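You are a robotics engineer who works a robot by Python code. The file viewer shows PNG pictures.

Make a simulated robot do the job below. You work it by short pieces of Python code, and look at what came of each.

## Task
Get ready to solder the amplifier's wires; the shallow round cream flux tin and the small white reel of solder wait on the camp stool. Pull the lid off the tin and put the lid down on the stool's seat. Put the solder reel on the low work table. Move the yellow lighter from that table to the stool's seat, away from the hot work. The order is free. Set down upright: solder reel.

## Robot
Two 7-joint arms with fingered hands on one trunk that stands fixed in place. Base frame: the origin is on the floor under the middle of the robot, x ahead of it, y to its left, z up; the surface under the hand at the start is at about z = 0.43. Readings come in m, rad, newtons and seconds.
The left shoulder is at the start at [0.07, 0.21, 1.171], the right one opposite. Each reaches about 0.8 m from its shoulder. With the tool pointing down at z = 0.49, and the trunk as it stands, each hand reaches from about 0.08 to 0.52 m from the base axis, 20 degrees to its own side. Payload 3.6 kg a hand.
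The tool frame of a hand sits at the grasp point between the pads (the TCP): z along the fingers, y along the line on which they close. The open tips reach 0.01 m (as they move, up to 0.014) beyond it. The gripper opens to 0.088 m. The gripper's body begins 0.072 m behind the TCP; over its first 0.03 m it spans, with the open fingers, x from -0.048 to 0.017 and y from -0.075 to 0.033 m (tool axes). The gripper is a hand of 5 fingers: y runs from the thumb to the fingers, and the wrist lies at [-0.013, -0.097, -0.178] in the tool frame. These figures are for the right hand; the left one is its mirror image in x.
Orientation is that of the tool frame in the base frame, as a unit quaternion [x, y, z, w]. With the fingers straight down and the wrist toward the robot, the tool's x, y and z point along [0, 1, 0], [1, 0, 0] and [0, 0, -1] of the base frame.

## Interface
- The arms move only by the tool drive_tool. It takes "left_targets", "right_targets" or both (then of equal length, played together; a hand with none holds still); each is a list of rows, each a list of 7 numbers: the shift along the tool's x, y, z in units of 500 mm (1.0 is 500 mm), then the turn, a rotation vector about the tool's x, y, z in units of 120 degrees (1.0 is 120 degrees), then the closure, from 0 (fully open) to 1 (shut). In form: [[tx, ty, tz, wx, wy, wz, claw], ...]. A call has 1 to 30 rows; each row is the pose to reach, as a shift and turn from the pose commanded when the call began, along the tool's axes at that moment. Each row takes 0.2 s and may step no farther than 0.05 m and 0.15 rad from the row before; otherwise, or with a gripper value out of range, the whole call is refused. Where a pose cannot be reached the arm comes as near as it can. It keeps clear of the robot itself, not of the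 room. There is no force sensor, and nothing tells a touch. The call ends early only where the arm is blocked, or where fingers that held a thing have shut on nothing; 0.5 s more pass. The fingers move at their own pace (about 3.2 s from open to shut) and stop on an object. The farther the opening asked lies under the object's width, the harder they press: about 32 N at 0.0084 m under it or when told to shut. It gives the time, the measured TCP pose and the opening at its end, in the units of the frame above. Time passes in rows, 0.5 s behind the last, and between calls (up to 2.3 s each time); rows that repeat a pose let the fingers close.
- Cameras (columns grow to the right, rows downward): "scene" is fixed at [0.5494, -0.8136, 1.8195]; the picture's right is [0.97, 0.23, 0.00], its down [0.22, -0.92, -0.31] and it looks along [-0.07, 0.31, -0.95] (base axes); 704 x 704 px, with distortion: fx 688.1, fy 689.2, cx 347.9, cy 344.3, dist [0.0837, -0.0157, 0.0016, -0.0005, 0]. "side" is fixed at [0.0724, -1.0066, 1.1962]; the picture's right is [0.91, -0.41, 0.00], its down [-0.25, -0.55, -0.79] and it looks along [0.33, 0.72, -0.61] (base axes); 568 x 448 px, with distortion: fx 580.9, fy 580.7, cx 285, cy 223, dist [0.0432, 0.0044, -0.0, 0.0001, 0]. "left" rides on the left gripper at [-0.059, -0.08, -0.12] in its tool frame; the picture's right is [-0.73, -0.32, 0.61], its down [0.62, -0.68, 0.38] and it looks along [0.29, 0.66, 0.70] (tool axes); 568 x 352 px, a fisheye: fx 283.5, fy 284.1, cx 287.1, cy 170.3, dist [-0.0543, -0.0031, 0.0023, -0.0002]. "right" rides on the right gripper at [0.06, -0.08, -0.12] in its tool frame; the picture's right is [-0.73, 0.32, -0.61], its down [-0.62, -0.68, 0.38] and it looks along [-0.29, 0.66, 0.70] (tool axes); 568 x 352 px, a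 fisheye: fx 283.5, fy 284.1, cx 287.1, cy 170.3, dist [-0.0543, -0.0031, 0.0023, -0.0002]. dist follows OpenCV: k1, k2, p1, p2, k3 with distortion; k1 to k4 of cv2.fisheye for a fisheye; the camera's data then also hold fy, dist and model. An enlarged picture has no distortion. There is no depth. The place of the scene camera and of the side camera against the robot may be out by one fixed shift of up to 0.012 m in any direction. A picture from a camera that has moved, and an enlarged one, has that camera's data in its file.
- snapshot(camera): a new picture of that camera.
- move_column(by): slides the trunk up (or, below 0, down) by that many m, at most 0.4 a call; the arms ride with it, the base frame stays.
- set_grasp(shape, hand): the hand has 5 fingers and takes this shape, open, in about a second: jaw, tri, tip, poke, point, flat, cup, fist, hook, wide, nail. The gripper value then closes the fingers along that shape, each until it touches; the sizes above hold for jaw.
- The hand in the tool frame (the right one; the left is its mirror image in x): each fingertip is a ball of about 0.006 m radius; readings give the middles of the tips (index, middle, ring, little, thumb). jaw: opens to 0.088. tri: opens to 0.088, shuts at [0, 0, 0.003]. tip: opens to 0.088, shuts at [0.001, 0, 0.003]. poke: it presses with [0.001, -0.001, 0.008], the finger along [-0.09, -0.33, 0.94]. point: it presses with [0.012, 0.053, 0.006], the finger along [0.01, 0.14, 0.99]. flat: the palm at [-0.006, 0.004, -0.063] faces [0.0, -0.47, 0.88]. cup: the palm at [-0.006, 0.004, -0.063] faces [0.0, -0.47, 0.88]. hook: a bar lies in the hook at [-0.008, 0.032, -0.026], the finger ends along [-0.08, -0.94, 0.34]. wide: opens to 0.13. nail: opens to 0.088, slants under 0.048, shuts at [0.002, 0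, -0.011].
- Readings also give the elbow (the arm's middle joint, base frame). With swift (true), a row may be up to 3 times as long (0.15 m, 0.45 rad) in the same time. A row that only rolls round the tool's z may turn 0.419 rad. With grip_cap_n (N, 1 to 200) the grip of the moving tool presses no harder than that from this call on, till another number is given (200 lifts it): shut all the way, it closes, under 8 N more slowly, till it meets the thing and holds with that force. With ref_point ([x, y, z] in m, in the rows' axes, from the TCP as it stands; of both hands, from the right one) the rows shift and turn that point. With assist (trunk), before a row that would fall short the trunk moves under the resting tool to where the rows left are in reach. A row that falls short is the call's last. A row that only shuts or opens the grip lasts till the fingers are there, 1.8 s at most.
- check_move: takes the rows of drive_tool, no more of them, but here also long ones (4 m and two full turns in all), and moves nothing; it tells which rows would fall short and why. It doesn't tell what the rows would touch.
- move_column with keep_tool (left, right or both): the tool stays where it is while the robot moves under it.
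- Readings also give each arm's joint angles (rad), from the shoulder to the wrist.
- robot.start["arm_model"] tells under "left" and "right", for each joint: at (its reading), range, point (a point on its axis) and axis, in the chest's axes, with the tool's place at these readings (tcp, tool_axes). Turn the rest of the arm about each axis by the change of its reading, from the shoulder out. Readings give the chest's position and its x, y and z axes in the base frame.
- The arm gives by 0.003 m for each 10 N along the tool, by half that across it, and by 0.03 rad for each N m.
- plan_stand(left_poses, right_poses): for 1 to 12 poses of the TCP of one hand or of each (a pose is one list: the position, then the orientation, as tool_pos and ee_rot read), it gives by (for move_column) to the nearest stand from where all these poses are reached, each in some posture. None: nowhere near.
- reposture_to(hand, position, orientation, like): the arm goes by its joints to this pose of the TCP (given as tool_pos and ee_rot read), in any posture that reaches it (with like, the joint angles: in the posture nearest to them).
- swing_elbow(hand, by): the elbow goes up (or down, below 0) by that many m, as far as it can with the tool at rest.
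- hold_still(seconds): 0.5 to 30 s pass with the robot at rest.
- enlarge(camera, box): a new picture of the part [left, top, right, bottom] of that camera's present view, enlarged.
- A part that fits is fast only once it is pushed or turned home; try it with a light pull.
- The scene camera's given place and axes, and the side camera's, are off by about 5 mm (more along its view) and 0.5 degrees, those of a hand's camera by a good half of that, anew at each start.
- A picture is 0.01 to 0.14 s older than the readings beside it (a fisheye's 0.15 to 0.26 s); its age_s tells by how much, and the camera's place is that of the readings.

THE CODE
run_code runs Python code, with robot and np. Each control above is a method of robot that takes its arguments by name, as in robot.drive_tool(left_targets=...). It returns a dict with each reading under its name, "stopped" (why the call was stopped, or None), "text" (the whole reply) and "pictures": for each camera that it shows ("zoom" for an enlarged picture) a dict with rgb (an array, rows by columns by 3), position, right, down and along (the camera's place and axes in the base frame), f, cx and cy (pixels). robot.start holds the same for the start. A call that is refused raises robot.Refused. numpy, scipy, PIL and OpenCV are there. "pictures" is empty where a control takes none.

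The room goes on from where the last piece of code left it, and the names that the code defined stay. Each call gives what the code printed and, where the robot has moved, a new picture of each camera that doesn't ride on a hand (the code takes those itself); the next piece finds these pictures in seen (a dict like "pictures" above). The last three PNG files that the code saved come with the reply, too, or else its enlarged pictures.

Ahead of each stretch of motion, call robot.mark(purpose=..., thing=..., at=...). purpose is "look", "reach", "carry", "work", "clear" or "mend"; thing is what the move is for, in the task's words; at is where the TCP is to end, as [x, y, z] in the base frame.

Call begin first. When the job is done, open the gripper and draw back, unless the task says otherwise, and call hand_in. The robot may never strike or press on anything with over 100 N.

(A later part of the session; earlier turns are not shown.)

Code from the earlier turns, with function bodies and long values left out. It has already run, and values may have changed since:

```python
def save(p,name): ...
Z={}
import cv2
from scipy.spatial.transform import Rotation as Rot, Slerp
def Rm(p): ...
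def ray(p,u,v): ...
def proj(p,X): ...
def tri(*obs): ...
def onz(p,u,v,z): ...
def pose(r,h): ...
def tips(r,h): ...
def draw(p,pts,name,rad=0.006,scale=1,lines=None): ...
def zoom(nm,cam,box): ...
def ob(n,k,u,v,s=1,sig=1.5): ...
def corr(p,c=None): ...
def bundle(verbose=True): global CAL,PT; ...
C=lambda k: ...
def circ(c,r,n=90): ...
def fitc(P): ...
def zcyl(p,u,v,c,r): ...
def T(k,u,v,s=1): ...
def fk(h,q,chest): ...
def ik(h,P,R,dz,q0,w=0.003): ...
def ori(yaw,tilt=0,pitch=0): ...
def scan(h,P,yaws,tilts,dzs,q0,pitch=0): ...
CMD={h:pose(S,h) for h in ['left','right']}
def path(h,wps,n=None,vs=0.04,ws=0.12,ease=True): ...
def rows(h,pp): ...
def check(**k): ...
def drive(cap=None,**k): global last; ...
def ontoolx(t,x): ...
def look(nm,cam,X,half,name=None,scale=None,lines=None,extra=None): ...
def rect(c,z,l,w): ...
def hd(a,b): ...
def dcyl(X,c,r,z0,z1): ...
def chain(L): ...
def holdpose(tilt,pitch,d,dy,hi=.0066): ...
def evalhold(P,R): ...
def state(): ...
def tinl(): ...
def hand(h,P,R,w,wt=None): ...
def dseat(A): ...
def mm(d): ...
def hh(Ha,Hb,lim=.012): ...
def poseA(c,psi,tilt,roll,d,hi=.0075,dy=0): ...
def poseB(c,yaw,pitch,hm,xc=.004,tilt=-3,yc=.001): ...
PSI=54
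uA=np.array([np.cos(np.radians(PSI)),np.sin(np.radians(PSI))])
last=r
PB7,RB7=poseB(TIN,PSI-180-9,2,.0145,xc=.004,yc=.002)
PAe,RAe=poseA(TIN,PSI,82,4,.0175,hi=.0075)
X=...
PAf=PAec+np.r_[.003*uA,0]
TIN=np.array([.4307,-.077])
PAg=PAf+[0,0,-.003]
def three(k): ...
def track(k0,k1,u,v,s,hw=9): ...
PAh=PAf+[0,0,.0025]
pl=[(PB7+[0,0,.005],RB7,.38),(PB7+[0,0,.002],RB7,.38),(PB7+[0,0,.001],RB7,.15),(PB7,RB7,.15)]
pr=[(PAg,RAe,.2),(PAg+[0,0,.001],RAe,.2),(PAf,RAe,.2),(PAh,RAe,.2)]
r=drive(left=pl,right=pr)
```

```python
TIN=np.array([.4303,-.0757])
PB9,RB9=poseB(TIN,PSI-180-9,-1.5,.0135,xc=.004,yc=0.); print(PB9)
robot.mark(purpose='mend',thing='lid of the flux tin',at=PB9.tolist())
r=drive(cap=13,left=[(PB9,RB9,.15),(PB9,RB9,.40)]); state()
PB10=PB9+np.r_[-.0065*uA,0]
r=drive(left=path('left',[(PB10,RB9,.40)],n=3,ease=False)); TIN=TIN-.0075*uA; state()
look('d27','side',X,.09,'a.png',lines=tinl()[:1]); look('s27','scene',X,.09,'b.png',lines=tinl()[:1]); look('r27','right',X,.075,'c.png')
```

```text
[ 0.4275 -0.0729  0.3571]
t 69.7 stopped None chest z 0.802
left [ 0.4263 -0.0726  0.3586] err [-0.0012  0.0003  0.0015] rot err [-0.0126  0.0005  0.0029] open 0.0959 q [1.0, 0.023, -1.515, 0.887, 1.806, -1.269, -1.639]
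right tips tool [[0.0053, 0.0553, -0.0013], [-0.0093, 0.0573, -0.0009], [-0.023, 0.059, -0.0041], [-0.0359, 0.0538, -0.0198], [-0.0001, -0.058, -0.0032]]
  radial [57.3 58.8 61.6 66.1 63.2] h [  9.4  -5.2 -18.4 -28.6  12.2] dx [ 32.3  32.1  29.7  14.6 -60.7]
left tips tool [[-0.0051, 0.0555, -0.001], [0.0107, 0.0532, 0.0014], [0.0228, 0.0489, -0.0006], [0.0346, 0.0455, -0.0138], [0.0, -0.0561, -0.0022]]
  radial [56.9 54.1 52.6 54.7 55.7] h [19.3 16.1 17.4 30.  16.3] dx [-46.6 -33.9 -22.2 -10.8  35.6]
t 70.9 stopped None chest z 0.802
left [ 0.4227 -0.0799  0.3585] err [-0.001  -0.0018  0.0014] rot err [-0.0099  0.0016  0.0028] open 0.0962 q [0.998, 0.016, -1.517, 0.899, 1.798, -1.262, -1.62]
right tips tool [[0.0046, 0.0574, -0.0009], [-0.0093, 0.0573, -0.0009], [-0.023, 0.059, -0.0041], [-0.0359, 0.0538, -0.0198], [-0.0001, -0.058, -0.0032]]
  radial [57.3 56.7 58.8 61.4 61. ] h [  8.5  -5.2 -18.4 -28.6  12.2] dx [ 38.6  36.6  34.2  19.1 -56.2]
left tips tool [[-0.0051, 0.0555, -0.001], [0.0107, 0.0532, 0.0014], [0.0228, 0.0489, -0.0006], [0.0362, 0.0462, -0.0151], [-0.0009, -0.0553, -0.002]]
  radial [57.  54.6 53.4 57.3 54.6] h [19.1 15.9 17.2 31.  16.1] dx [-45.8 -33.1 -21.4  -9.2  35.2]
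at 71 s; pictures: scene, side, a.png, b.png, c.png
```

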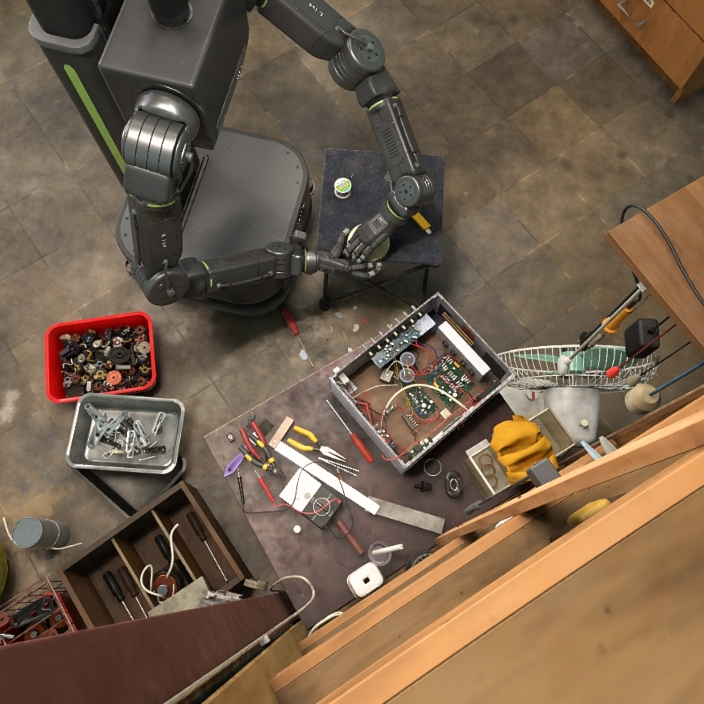

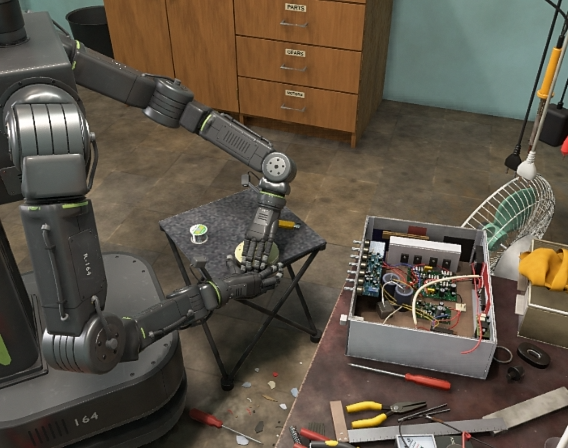

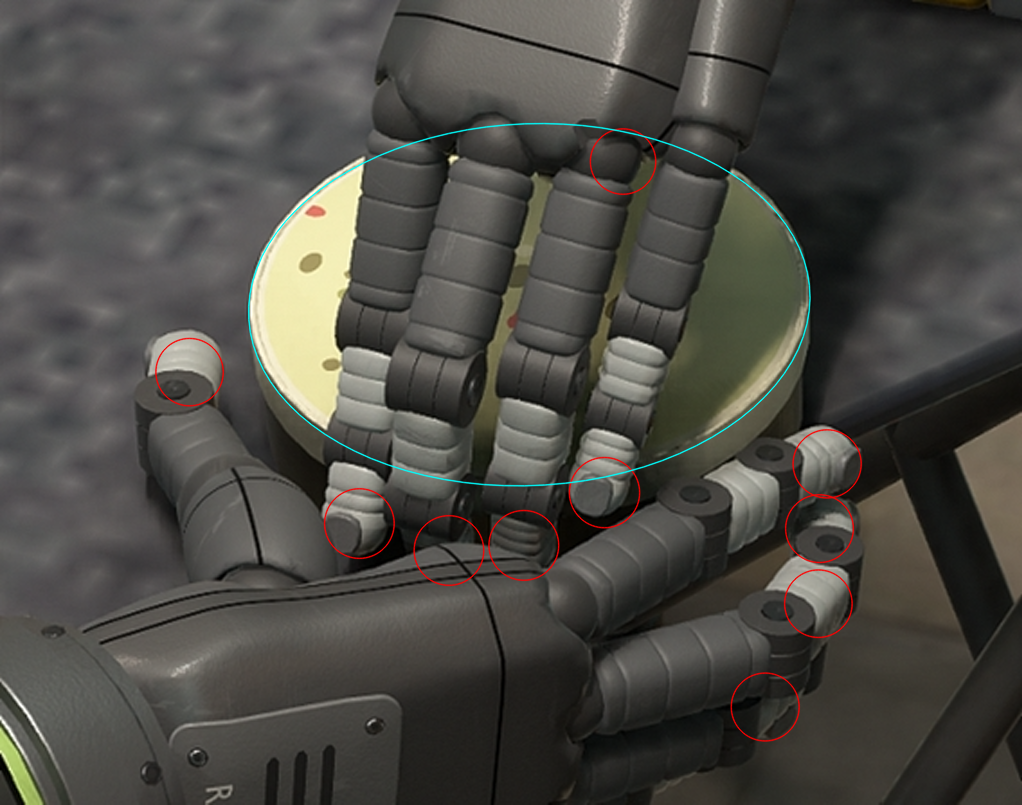

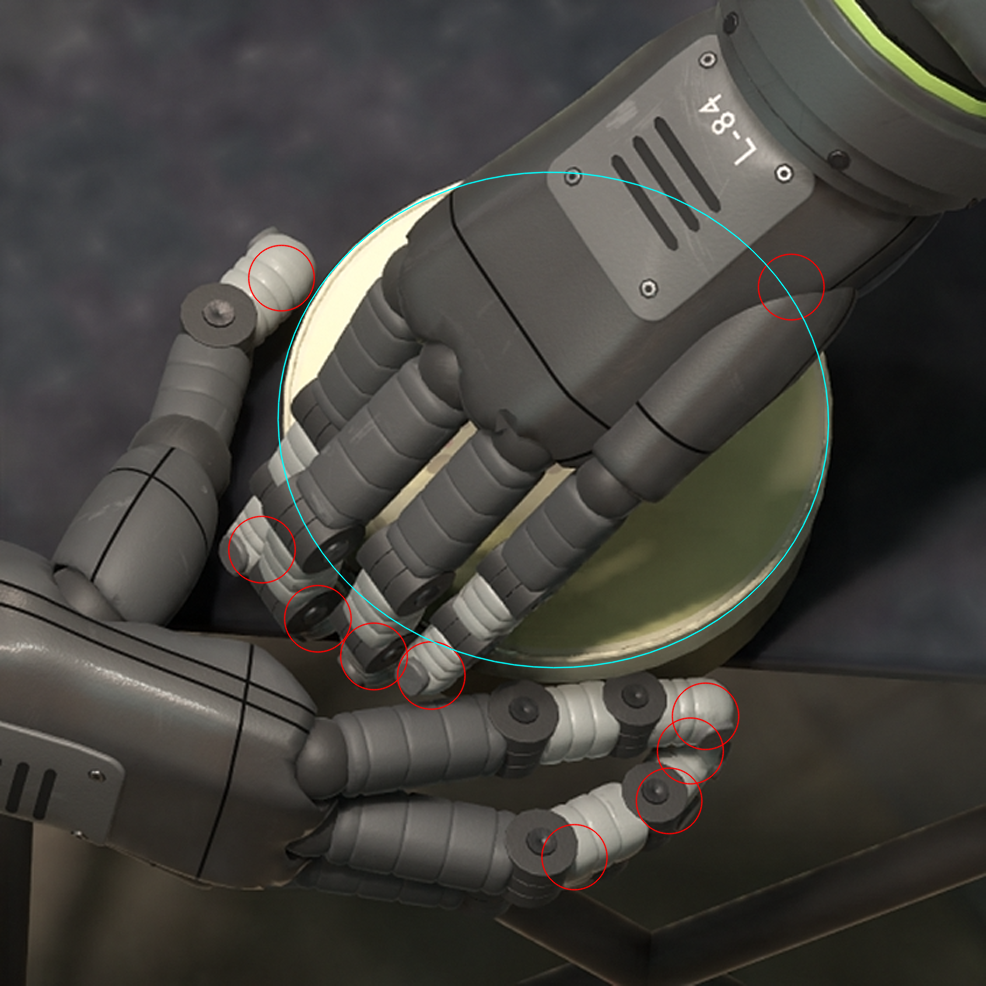

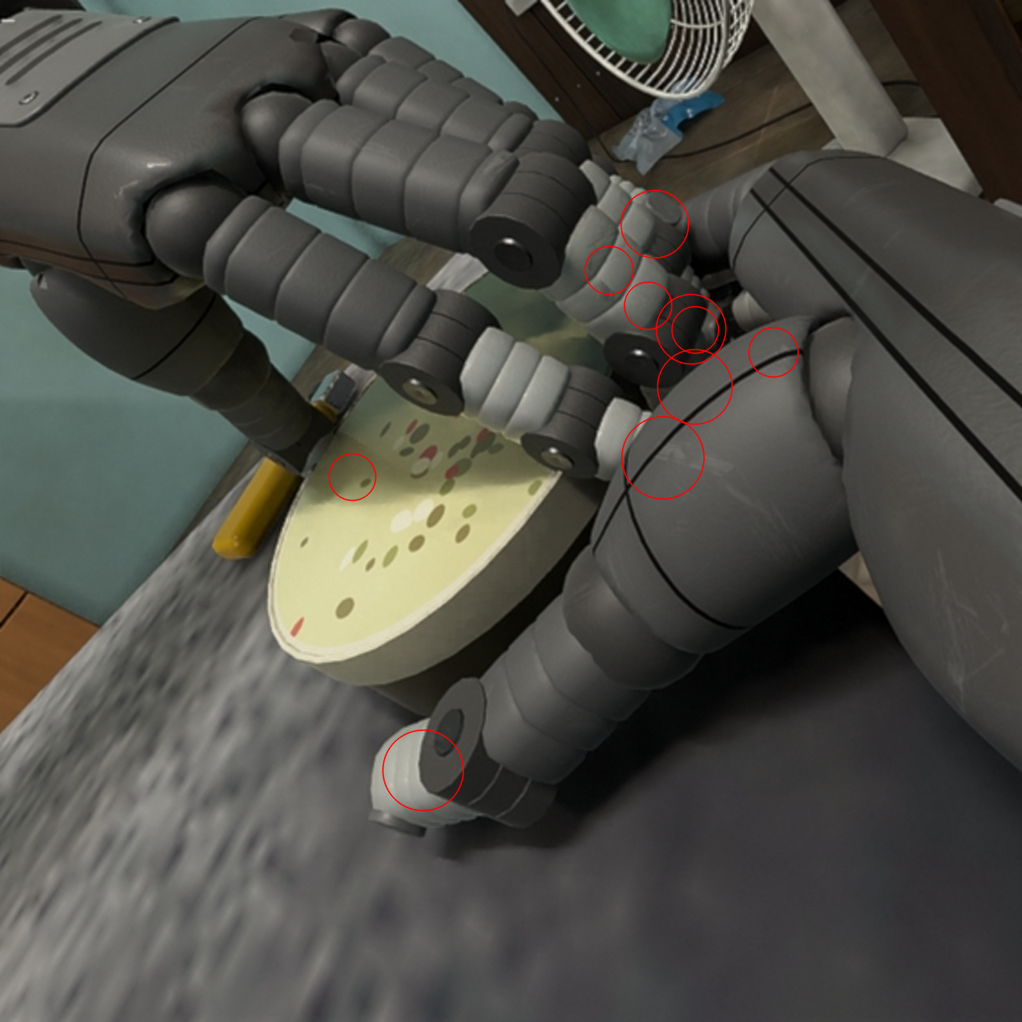

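```python
TIN=np.array([.4262,-.0812])
Rz=Rot.from_euler('z',4,degrees=True); cc=np.r_[TIN,0]
RB11=ori(PSI-180-5,-3,0.); PB11=cc+Rz.apply(PB10-cc)+[0,0,-.0013]
robot.mark(purpose='work',thing='flux tin',at=PAh.tolist())
r=drive(left=path('left',[(PB11,RB11,.40)],n=2,ease=False))
PAi=PAh+[0,0,-.0007]
r=drive(cap=24,right=[(PAi,RAe,.2),(PAi,RAe,.50)]); state(); print('left',pose(r,'left')[0]-CMD['left'][0],r['left_opening'])
look('d28','side',X,.09,'a.png',lines=tinl()[:1]); look('s28','scene',X,.09,'b.png',lines=tinl()[:1]); look('r28','right',X,.075,'c.png')
```

```text
t 71.7 stopped None chest z 0.8021
left [ 0.4224 -0.0803  0.358 ] err [-0.001  -0.002   0.0022] rot err [-0.015   0.0067 -0.0015] open 0.0961 q [0.995, 0.044, -1.522, 0.956, 1.773, -1.211, -1.532]
t 73.7 stopped None chest z 0.802
right [ 0.4188 -0.0915  0.3509] err [-0.0002 -0.0023  0.0006] rot err [ 0.0005  0.0014 -0.0021] open 0.0838 q [-0.178, 0.483, -0.731, 1.578, 1.281, 0.503, 0.641]
right tips tool [[0.0051, 0.0524, 0.0011], [-0.0102, 0.0418, 0.0027], [-0.0227, 0.0386, 0.0], [-0.0355, 0.0396, -0.0115], [0.0006, -0.0516, 0.0017]]
  radial [53.9 42.7 40.4 47.3 52.4] h [  9.6  -5.  -16.7 -27.9  12.4] dx [ 35.9  26.2  20.3  12.6 -47.6]
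left tips tool [[-0.0059, 0.0576, -0.0005], [0.0107, 0.0532, 0.0014], [0.0228, 0.0489, -0.0006], [0.0361, 0.0468, -0.0148], [-0.0007, -0.0552, -0.0011]]
  radial [59.2 54.7 53.7 58.3 54.4] h [17.4 14.6 16.  29.5 15.8] dx [-45.  -29.7 -17.7  -5.6  32.9]
left [-0.     -0.0017  0.0023] 0.0961
at 74 s; pictures: scene, side, a.png, b.png, c.png
```

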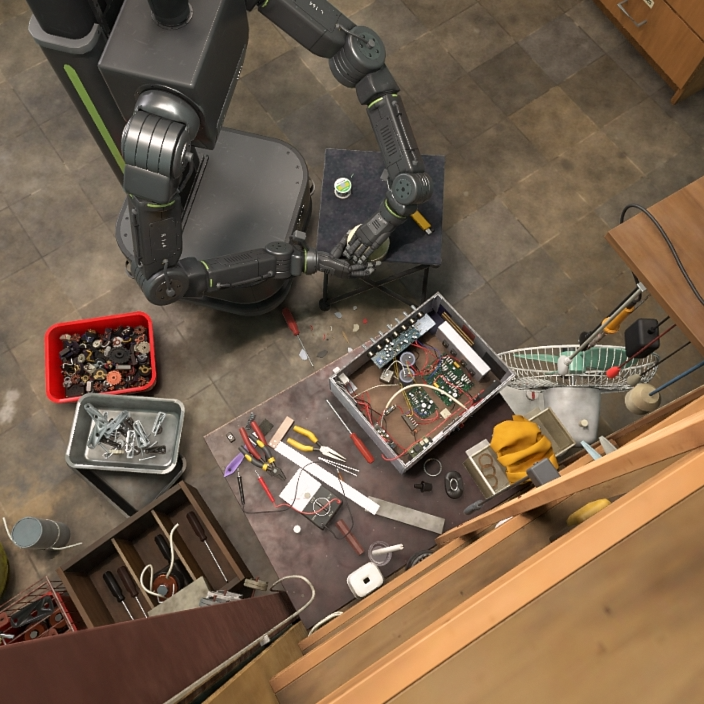

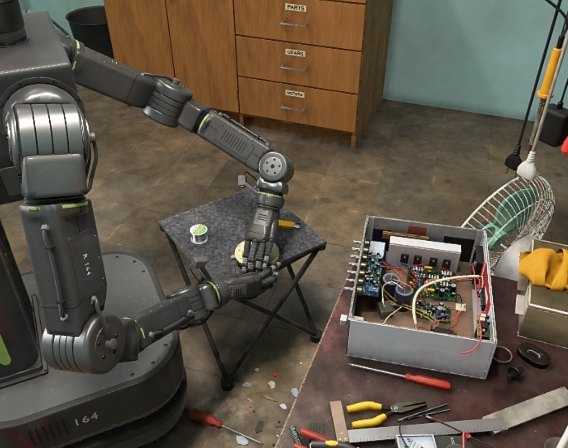

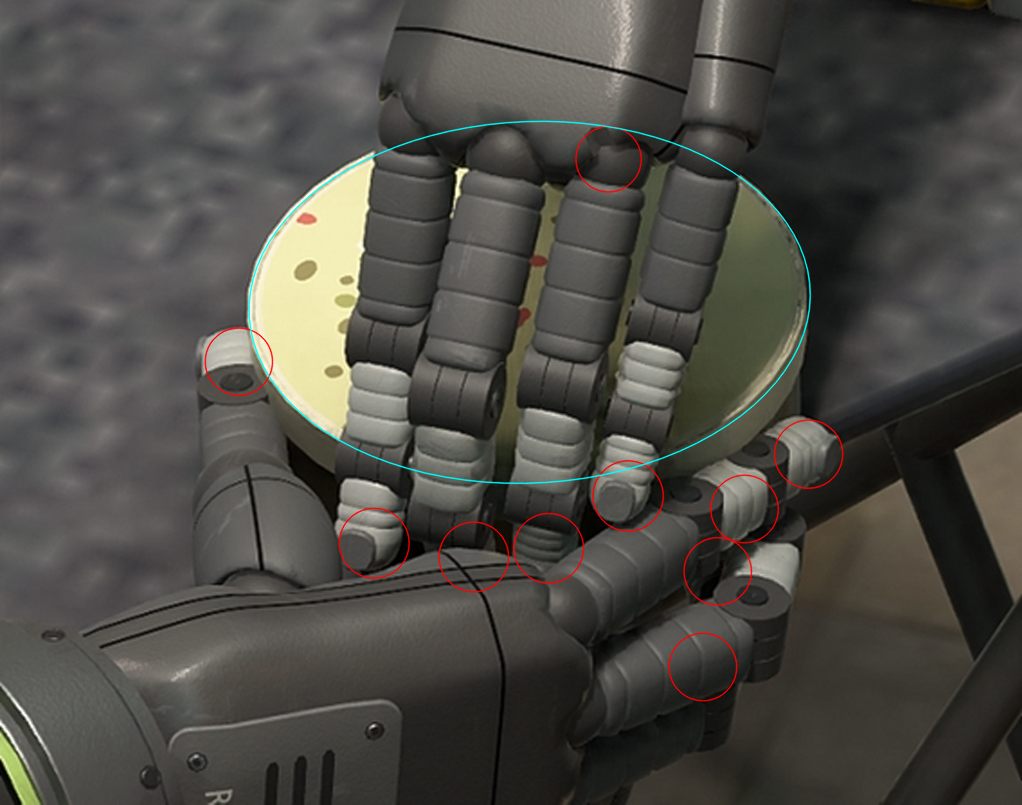

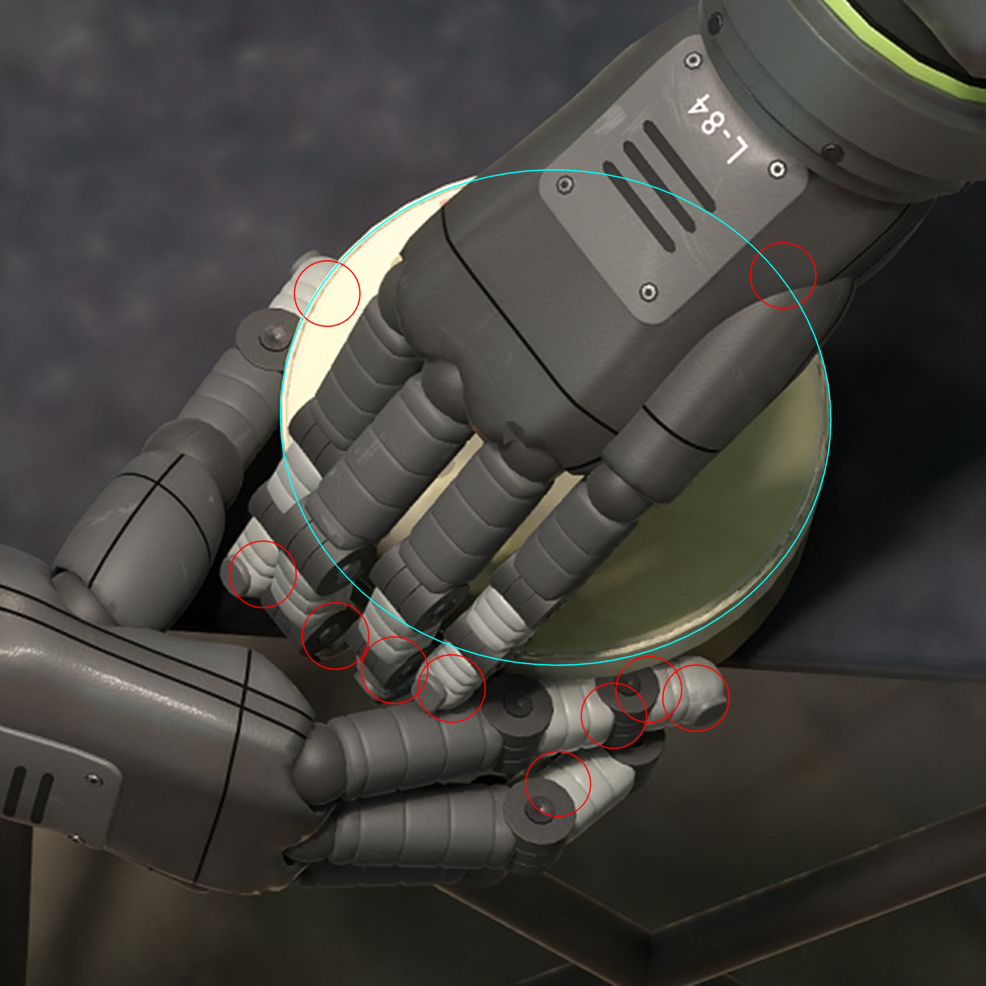

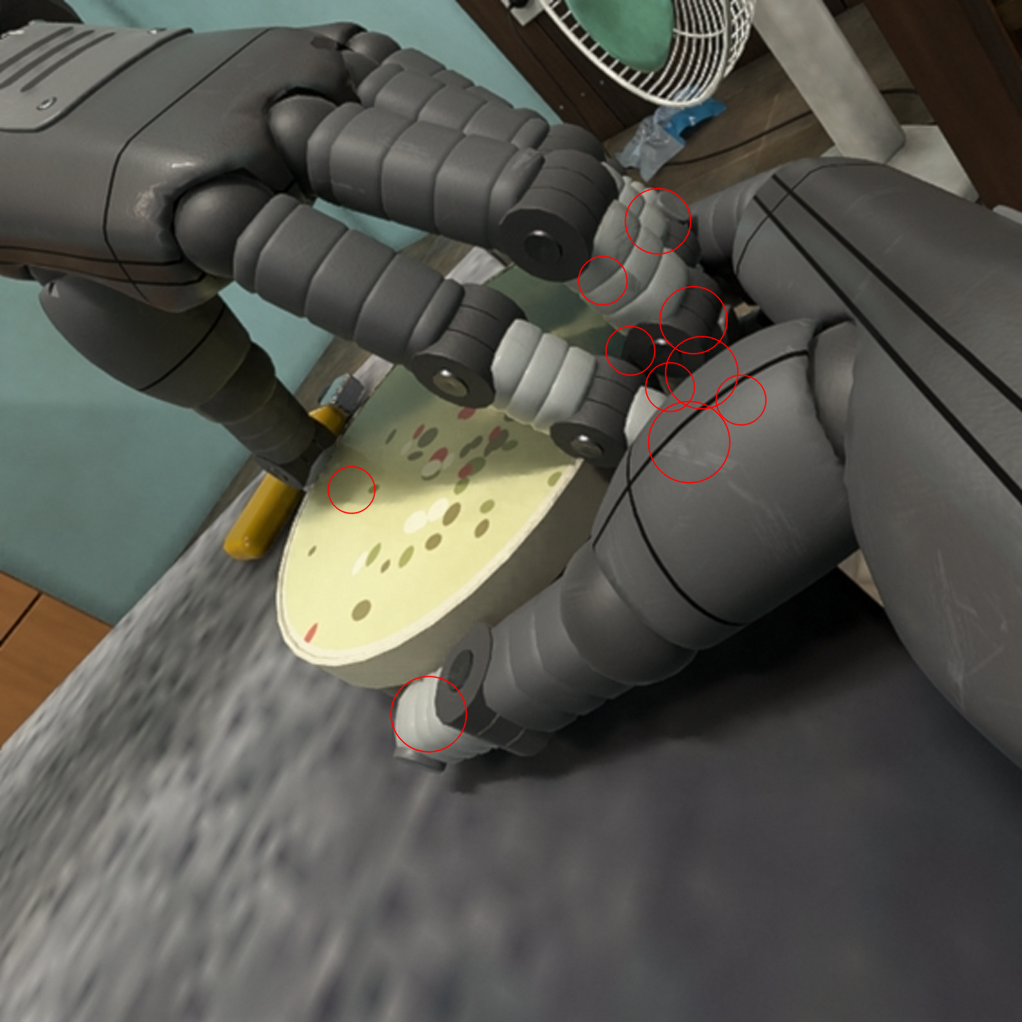

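```python
PAj=PAi+[0,0,-.0025]
PB12=PB11+[0,0,.012]; RB12=ori(PSI-180-5,-3,3.)
robot.mark(purpose='work',thing='lid of the flux tin',at=PB12.tolist())
r=drive(left=path('left',[(PB12,RB12,.40)],n=3,ease=False),right=path('right',[(PAj,RAe,.50)],n=3,ease=False)); state()
look('d29','side',X,.09,'a.png',lines=tinl()[:1]); look('l29','left',[*TIN,.365],.07,'b.png'); look('r29','right',X,.075,'c.png')
```

```text
t 74.9 stopped None chest z 0.802
left [ 0.4243 -0.0787  0.3671] err [ 0.0009 -0.0004 -0.0007] rot err [-0.0027  0.0024 -0.0005] open 0.092 q [1.025, 0.056, -1.548, 1.028, 1.724, -1.203, -1.443]
right [ 0.4193 -0.0918  0.3493] err [ 0.0003 -0.0026  0.0015] rot err [-0.0005 -0.0006 -0.0064] open 0.0831 q [-0.176, 0.482, -0.731, 1.573, 1.278, 0.51, 0.642]
right tips tool [[0.0059, 0.0511, 0.0019], [-0.0082, 0.0403, 0.0038], [-0.0231, 0.0381, 0.0002], [-0.036, 0.0395, -0.0122], [0.0013, -0.0513, 0.0002]]
  radial [53.1 41.7 40.4 48.2 51.7] h [  8.9  -4.6 -18.7 -29.8  11.6] dx [ 35.8  26.3  20.4  12.5 -47.5]
left tips tool [[-0.0055, 0.0543, -0.0012], [0.009, 0.0509, 0.0016], [0.024, 0.0481, 0.0013], [0.0361, 0.0468, -0.0148], [-0.0008, -0.0538, 0.0001]]
  radial [54.3 50.4 51.7 57.7 54.5] h [23.4 20.1 19.7 35.2 27.2] dx [-41.7 -28.6 -15.5  -5.4  32.9]
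at 75 s; pictures: scene, side, a.png, b.png, c.png
```

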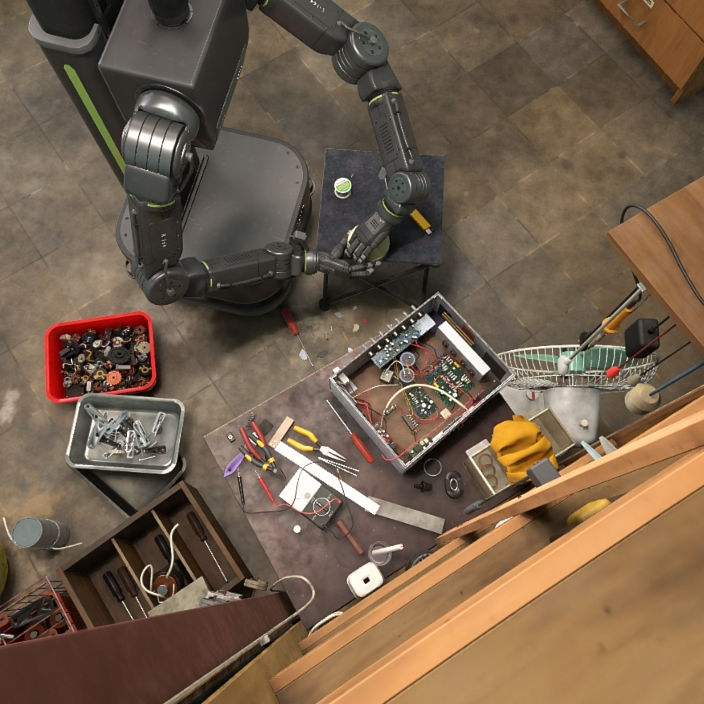

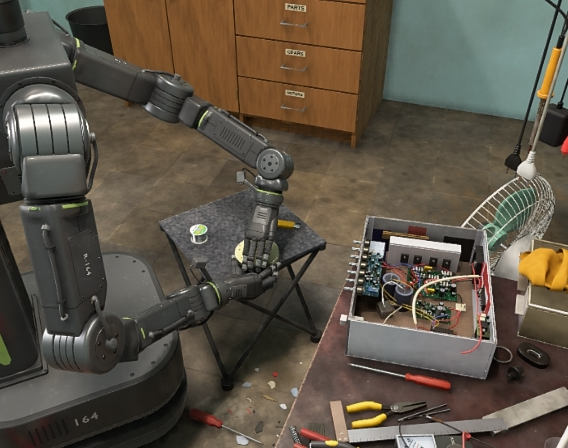

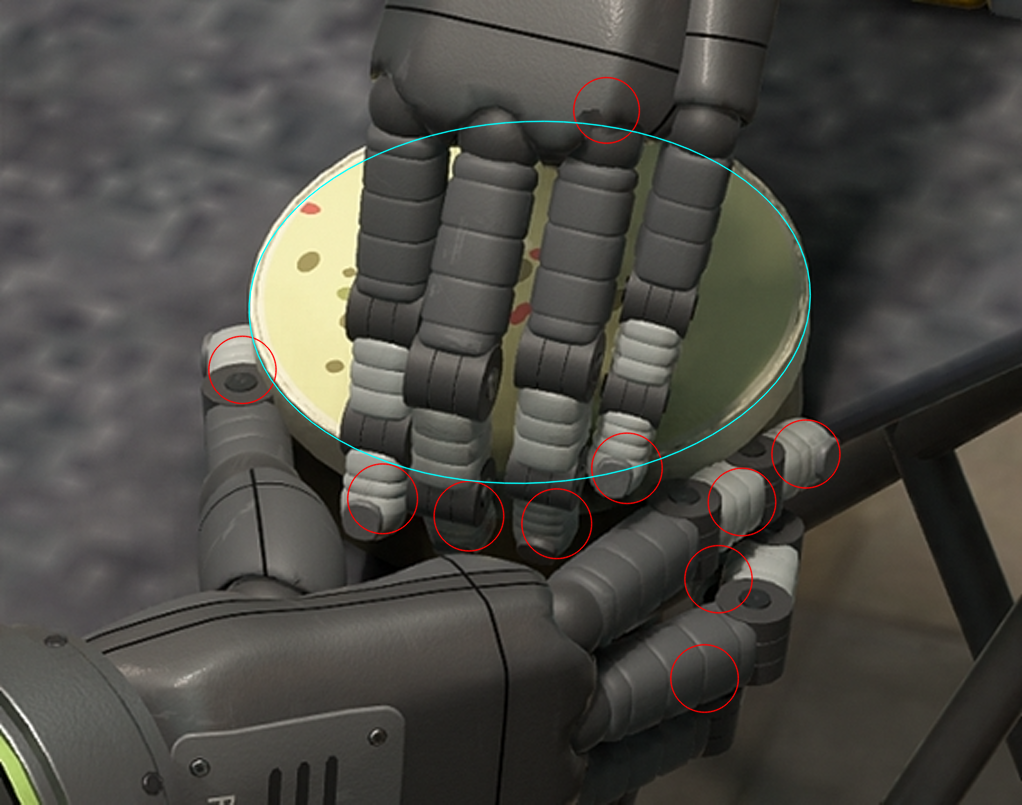

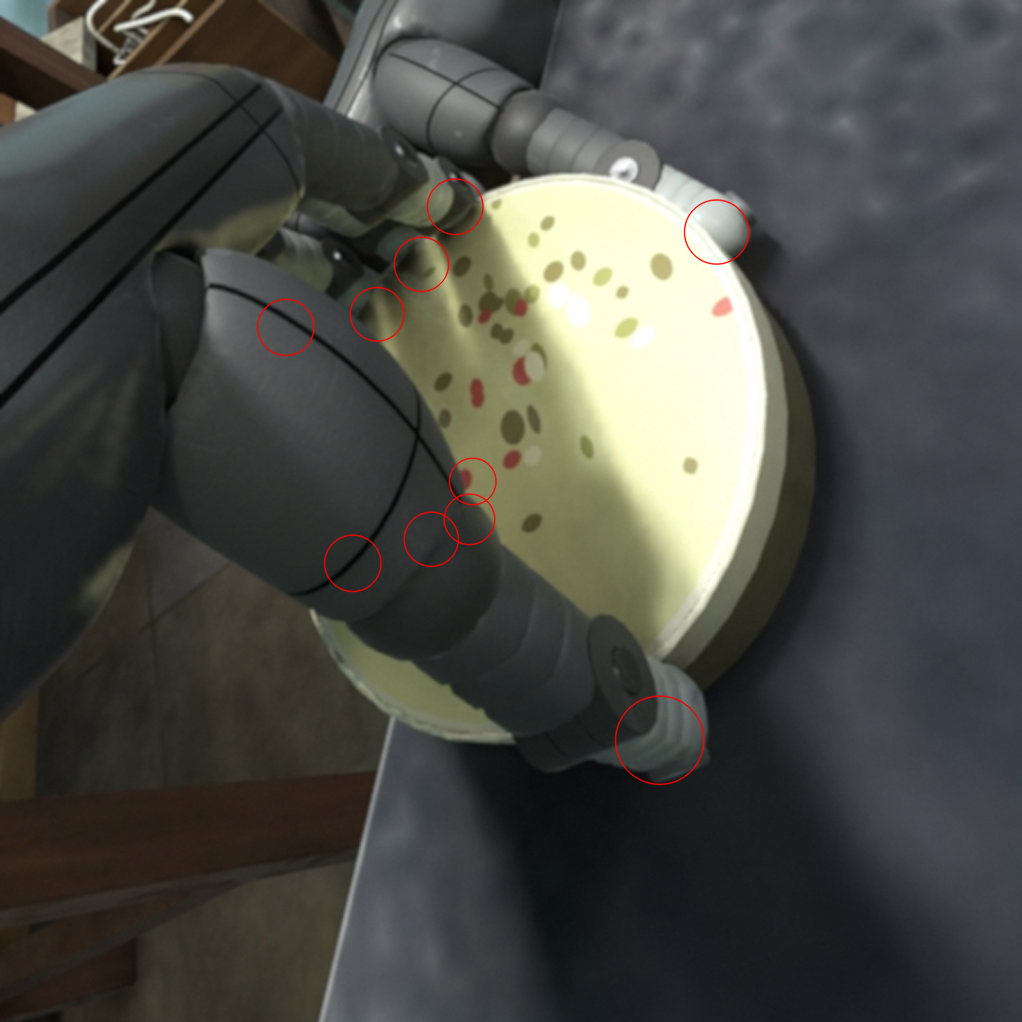

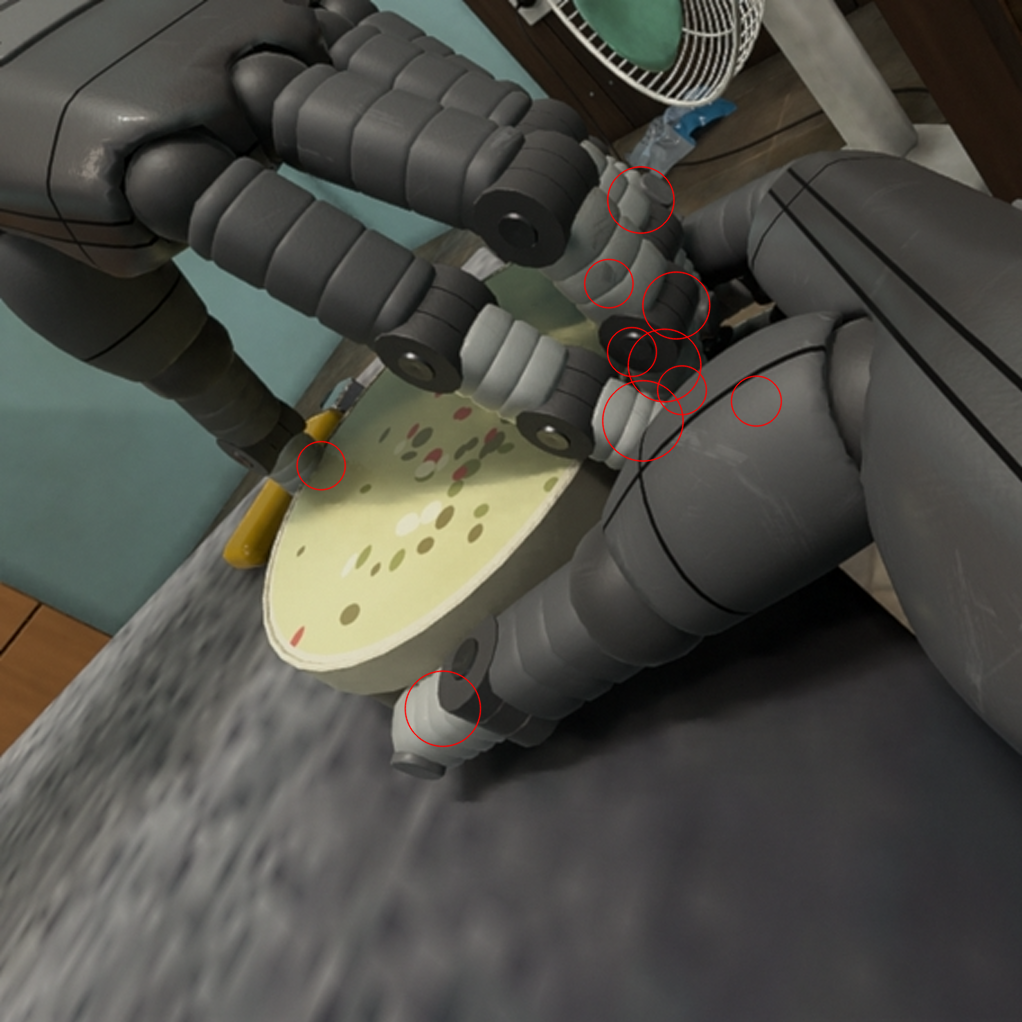

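```python
PB13=PB12+[0,0,.006]; RB13=ori(PSI-180-5,-3,-1.5)
print(RB13.apply([0,.053,0])-RB12.apply([0,.053,0]))
r=drive(cap=18,left=path('left',[(PB13,RB13,.42)],n=3,ease=False)); state(); print(pose(r,'right')[0]-CMD['right'][0])
look('d30','side',X,.09,'a.png',lines=tinl()[:1]); look('l30','left',[*TIN,.365],.07,'b.png'); look('r30','right',X,.075,'c.png')
```

```text
[ 0.0001 -0.0002  0.0042]
t 76.5 stopped stopped in row 3 (left hand): the held thing left the tool; the commanded pose is now the measured one chest z 0.802
left [ 0.424  -0.0773  0.3741] err [0.0006 0.001  0.0003] rot err [-0.0004 -0.0021  0.0056] open 0.076 q [1.011, 0.068, -1.504, 1.012, 1.775, -1.225, -1.491]
clock: 76.5
left_tool_pos: [0.424, -0.0773, 0.3741]
left_ee_rot: [0.937, -0.347, -0.028, 0.003]
left_opening: 0.076
left_shape: wide
left_fingertips: [[-0.0051, 0.0437, 0.0029], [0.0087, 0.0436, 0.004], [0.0233, 0.0445, 0.0007], [0.0345, 0.0406, -0.013], [-0.0024, -0.0468, 0.0028]]
left_joint angles: [1.011, 0.068, -1.504, 1.012, 1.775, -1.225, -1.491]
left_elbow: [0.3307, 0.2029, 0.6393]
right_tool_pos: [0.4191, -0.0879, 0.3488]
right_ee_rot: [0.685, 0.317, 0.575, -0.317]
right_opening: 0.0396
right_shape: wide
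right_fingertips: [[0.0052, 0.0273, 0.0042], [-0.0089, 0.0271, 0.0027], [-0.0232, 0.0297, 0.0008], [-0.036, 0.0328, -0.0096], [-0.0001, -0.028, 0.0026]]
right_joint angles: [-0.171, 0.475, -0.738, 1.564, 1.272, 0.513, 0.648]
right_elbow: [0.0414, -0.333, 0.5199]
left joints allow a turn about the tool's z of: [0.349, -2.094]
trunk travel left (down, up): [-0.337, 0.603]
chest position: [0.0021, -0.0004, 0.802]
chest axes: [[1.0, 0.0006, -0.0018], [-0.0006, 1.0, 0.0006], [0.0018, -0.0006, 1.0]]
stopped in row 3 (left hand): the held thing left the tool; the commanded pose is now the measured one
right tips tool [[0.0052, 0.0273, 0.0042], [-0.0089, 0.0271, 0.0027], [-0.0232, 0.0297, 0.0008], [-0.036, 0.0328, -0.0096], [-0.0001, -0.028, 0.0026]]
  radial [26.3 26.  29.  37.5 30.5] h [  9.   -4.8 -18.8 -30.2   7.8] dx [ 17.9  14.9  13.9   8.5 -27.9]
left tips tool [[-0.0051, 0.0437, 0.0029], [0.0087, 0.0436, 0.004], [0.0233, 0.0445, 0.0007], [0.0345, 0.0406, -0.013], [-0.0024, -0.0468, 0.0028]]
  radial [43.3 42.4 47.  49.6 48.7] h [30.1 28.3 30.8 43.9 27.8] dx [-34.7 -24.2 -13.5  -1.8  26.3]
[0.0001 0.0013 0.001 ]
at 77 s; pictures: scene, side, a.png, b.png, c.png
```

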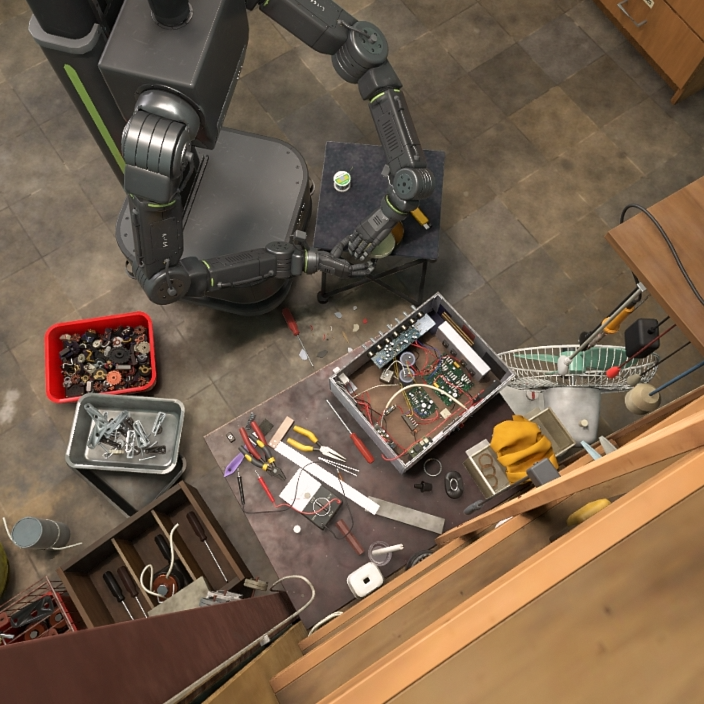

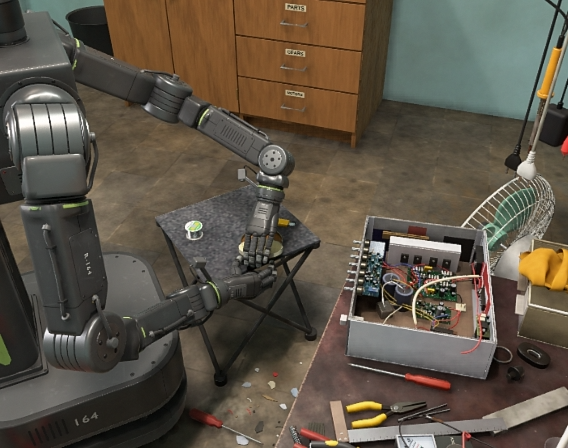

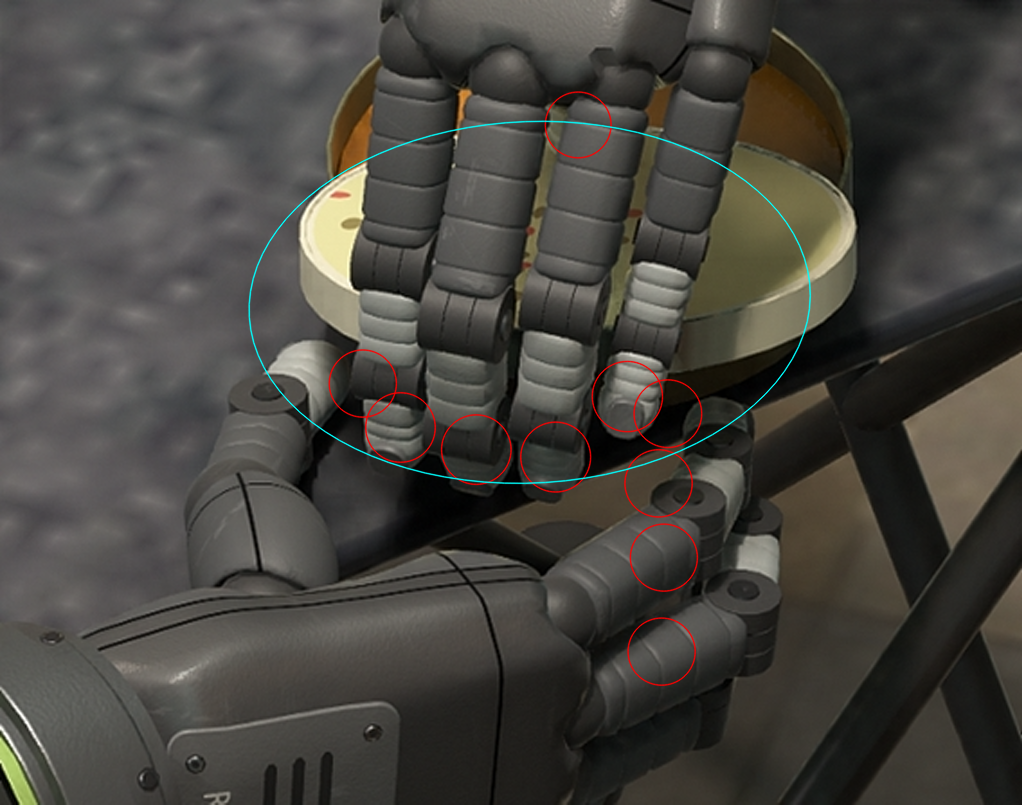

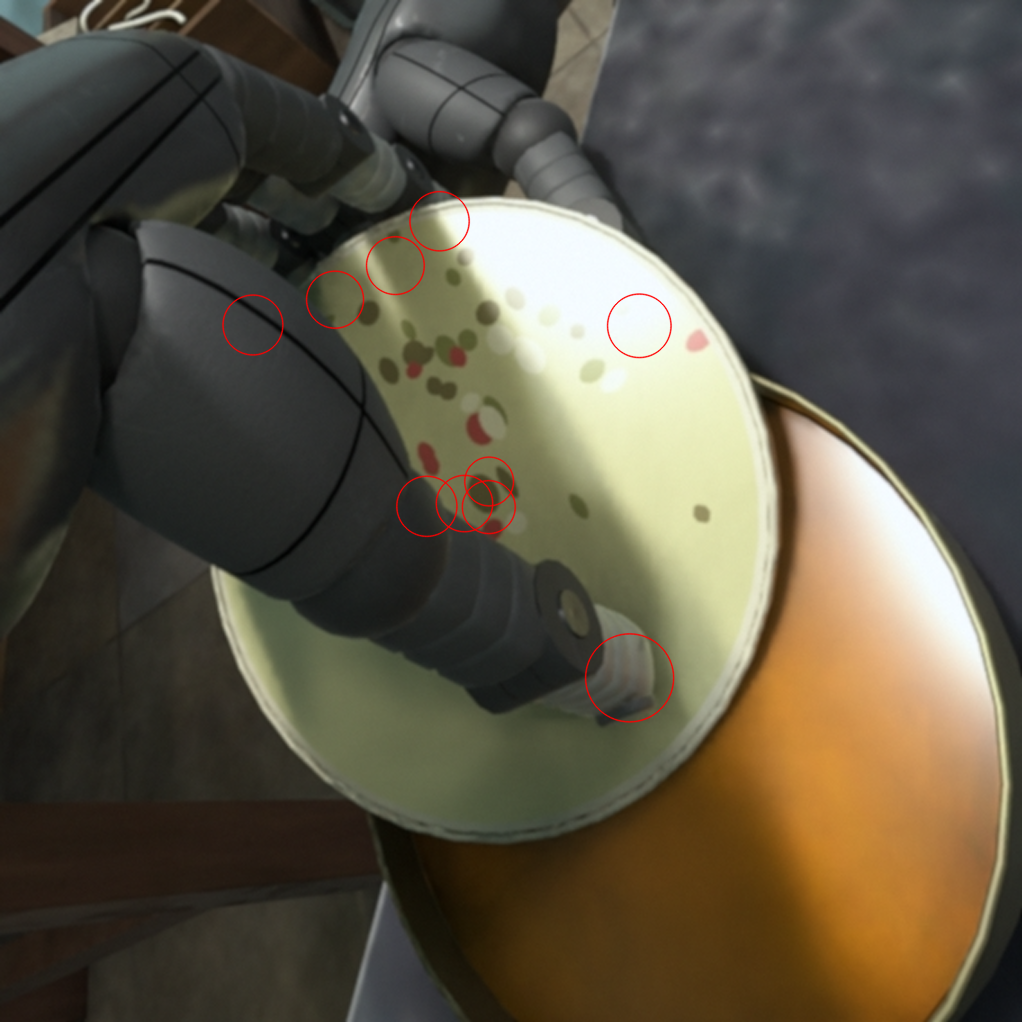

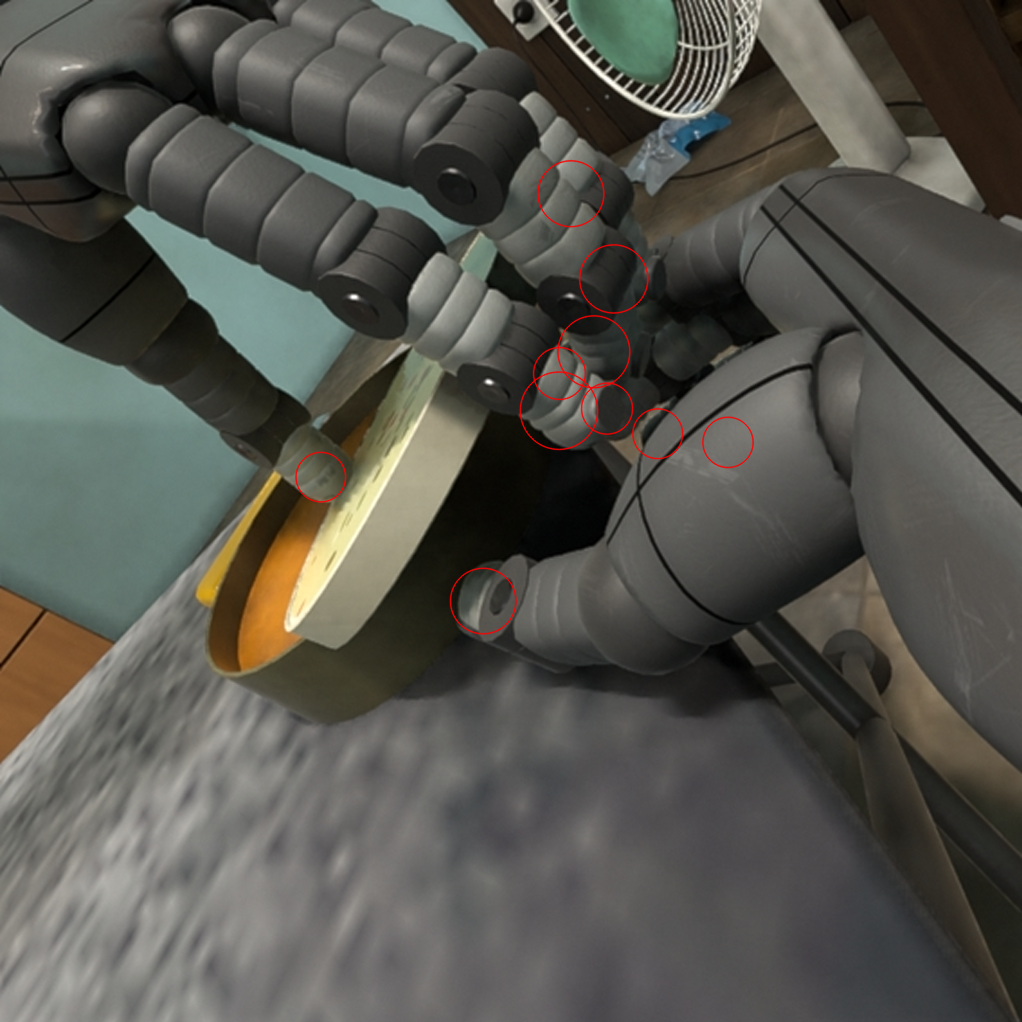

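```python
for h in CMD: CMD[h]=pose(last,h)
zoom('s31','scene',[305,130,455,280]); draw(C('s31'),[],'a.png',scale=1.4)
zoom('d31','side',[150,170,330,310]); draw(C('d31'),[],'b.png',scale=1.8)
look('l31','left',[.45,-.04,.365],.11,'c.png')
```

```text
at 77 s; pictures: a.png, b.png, c.png
```

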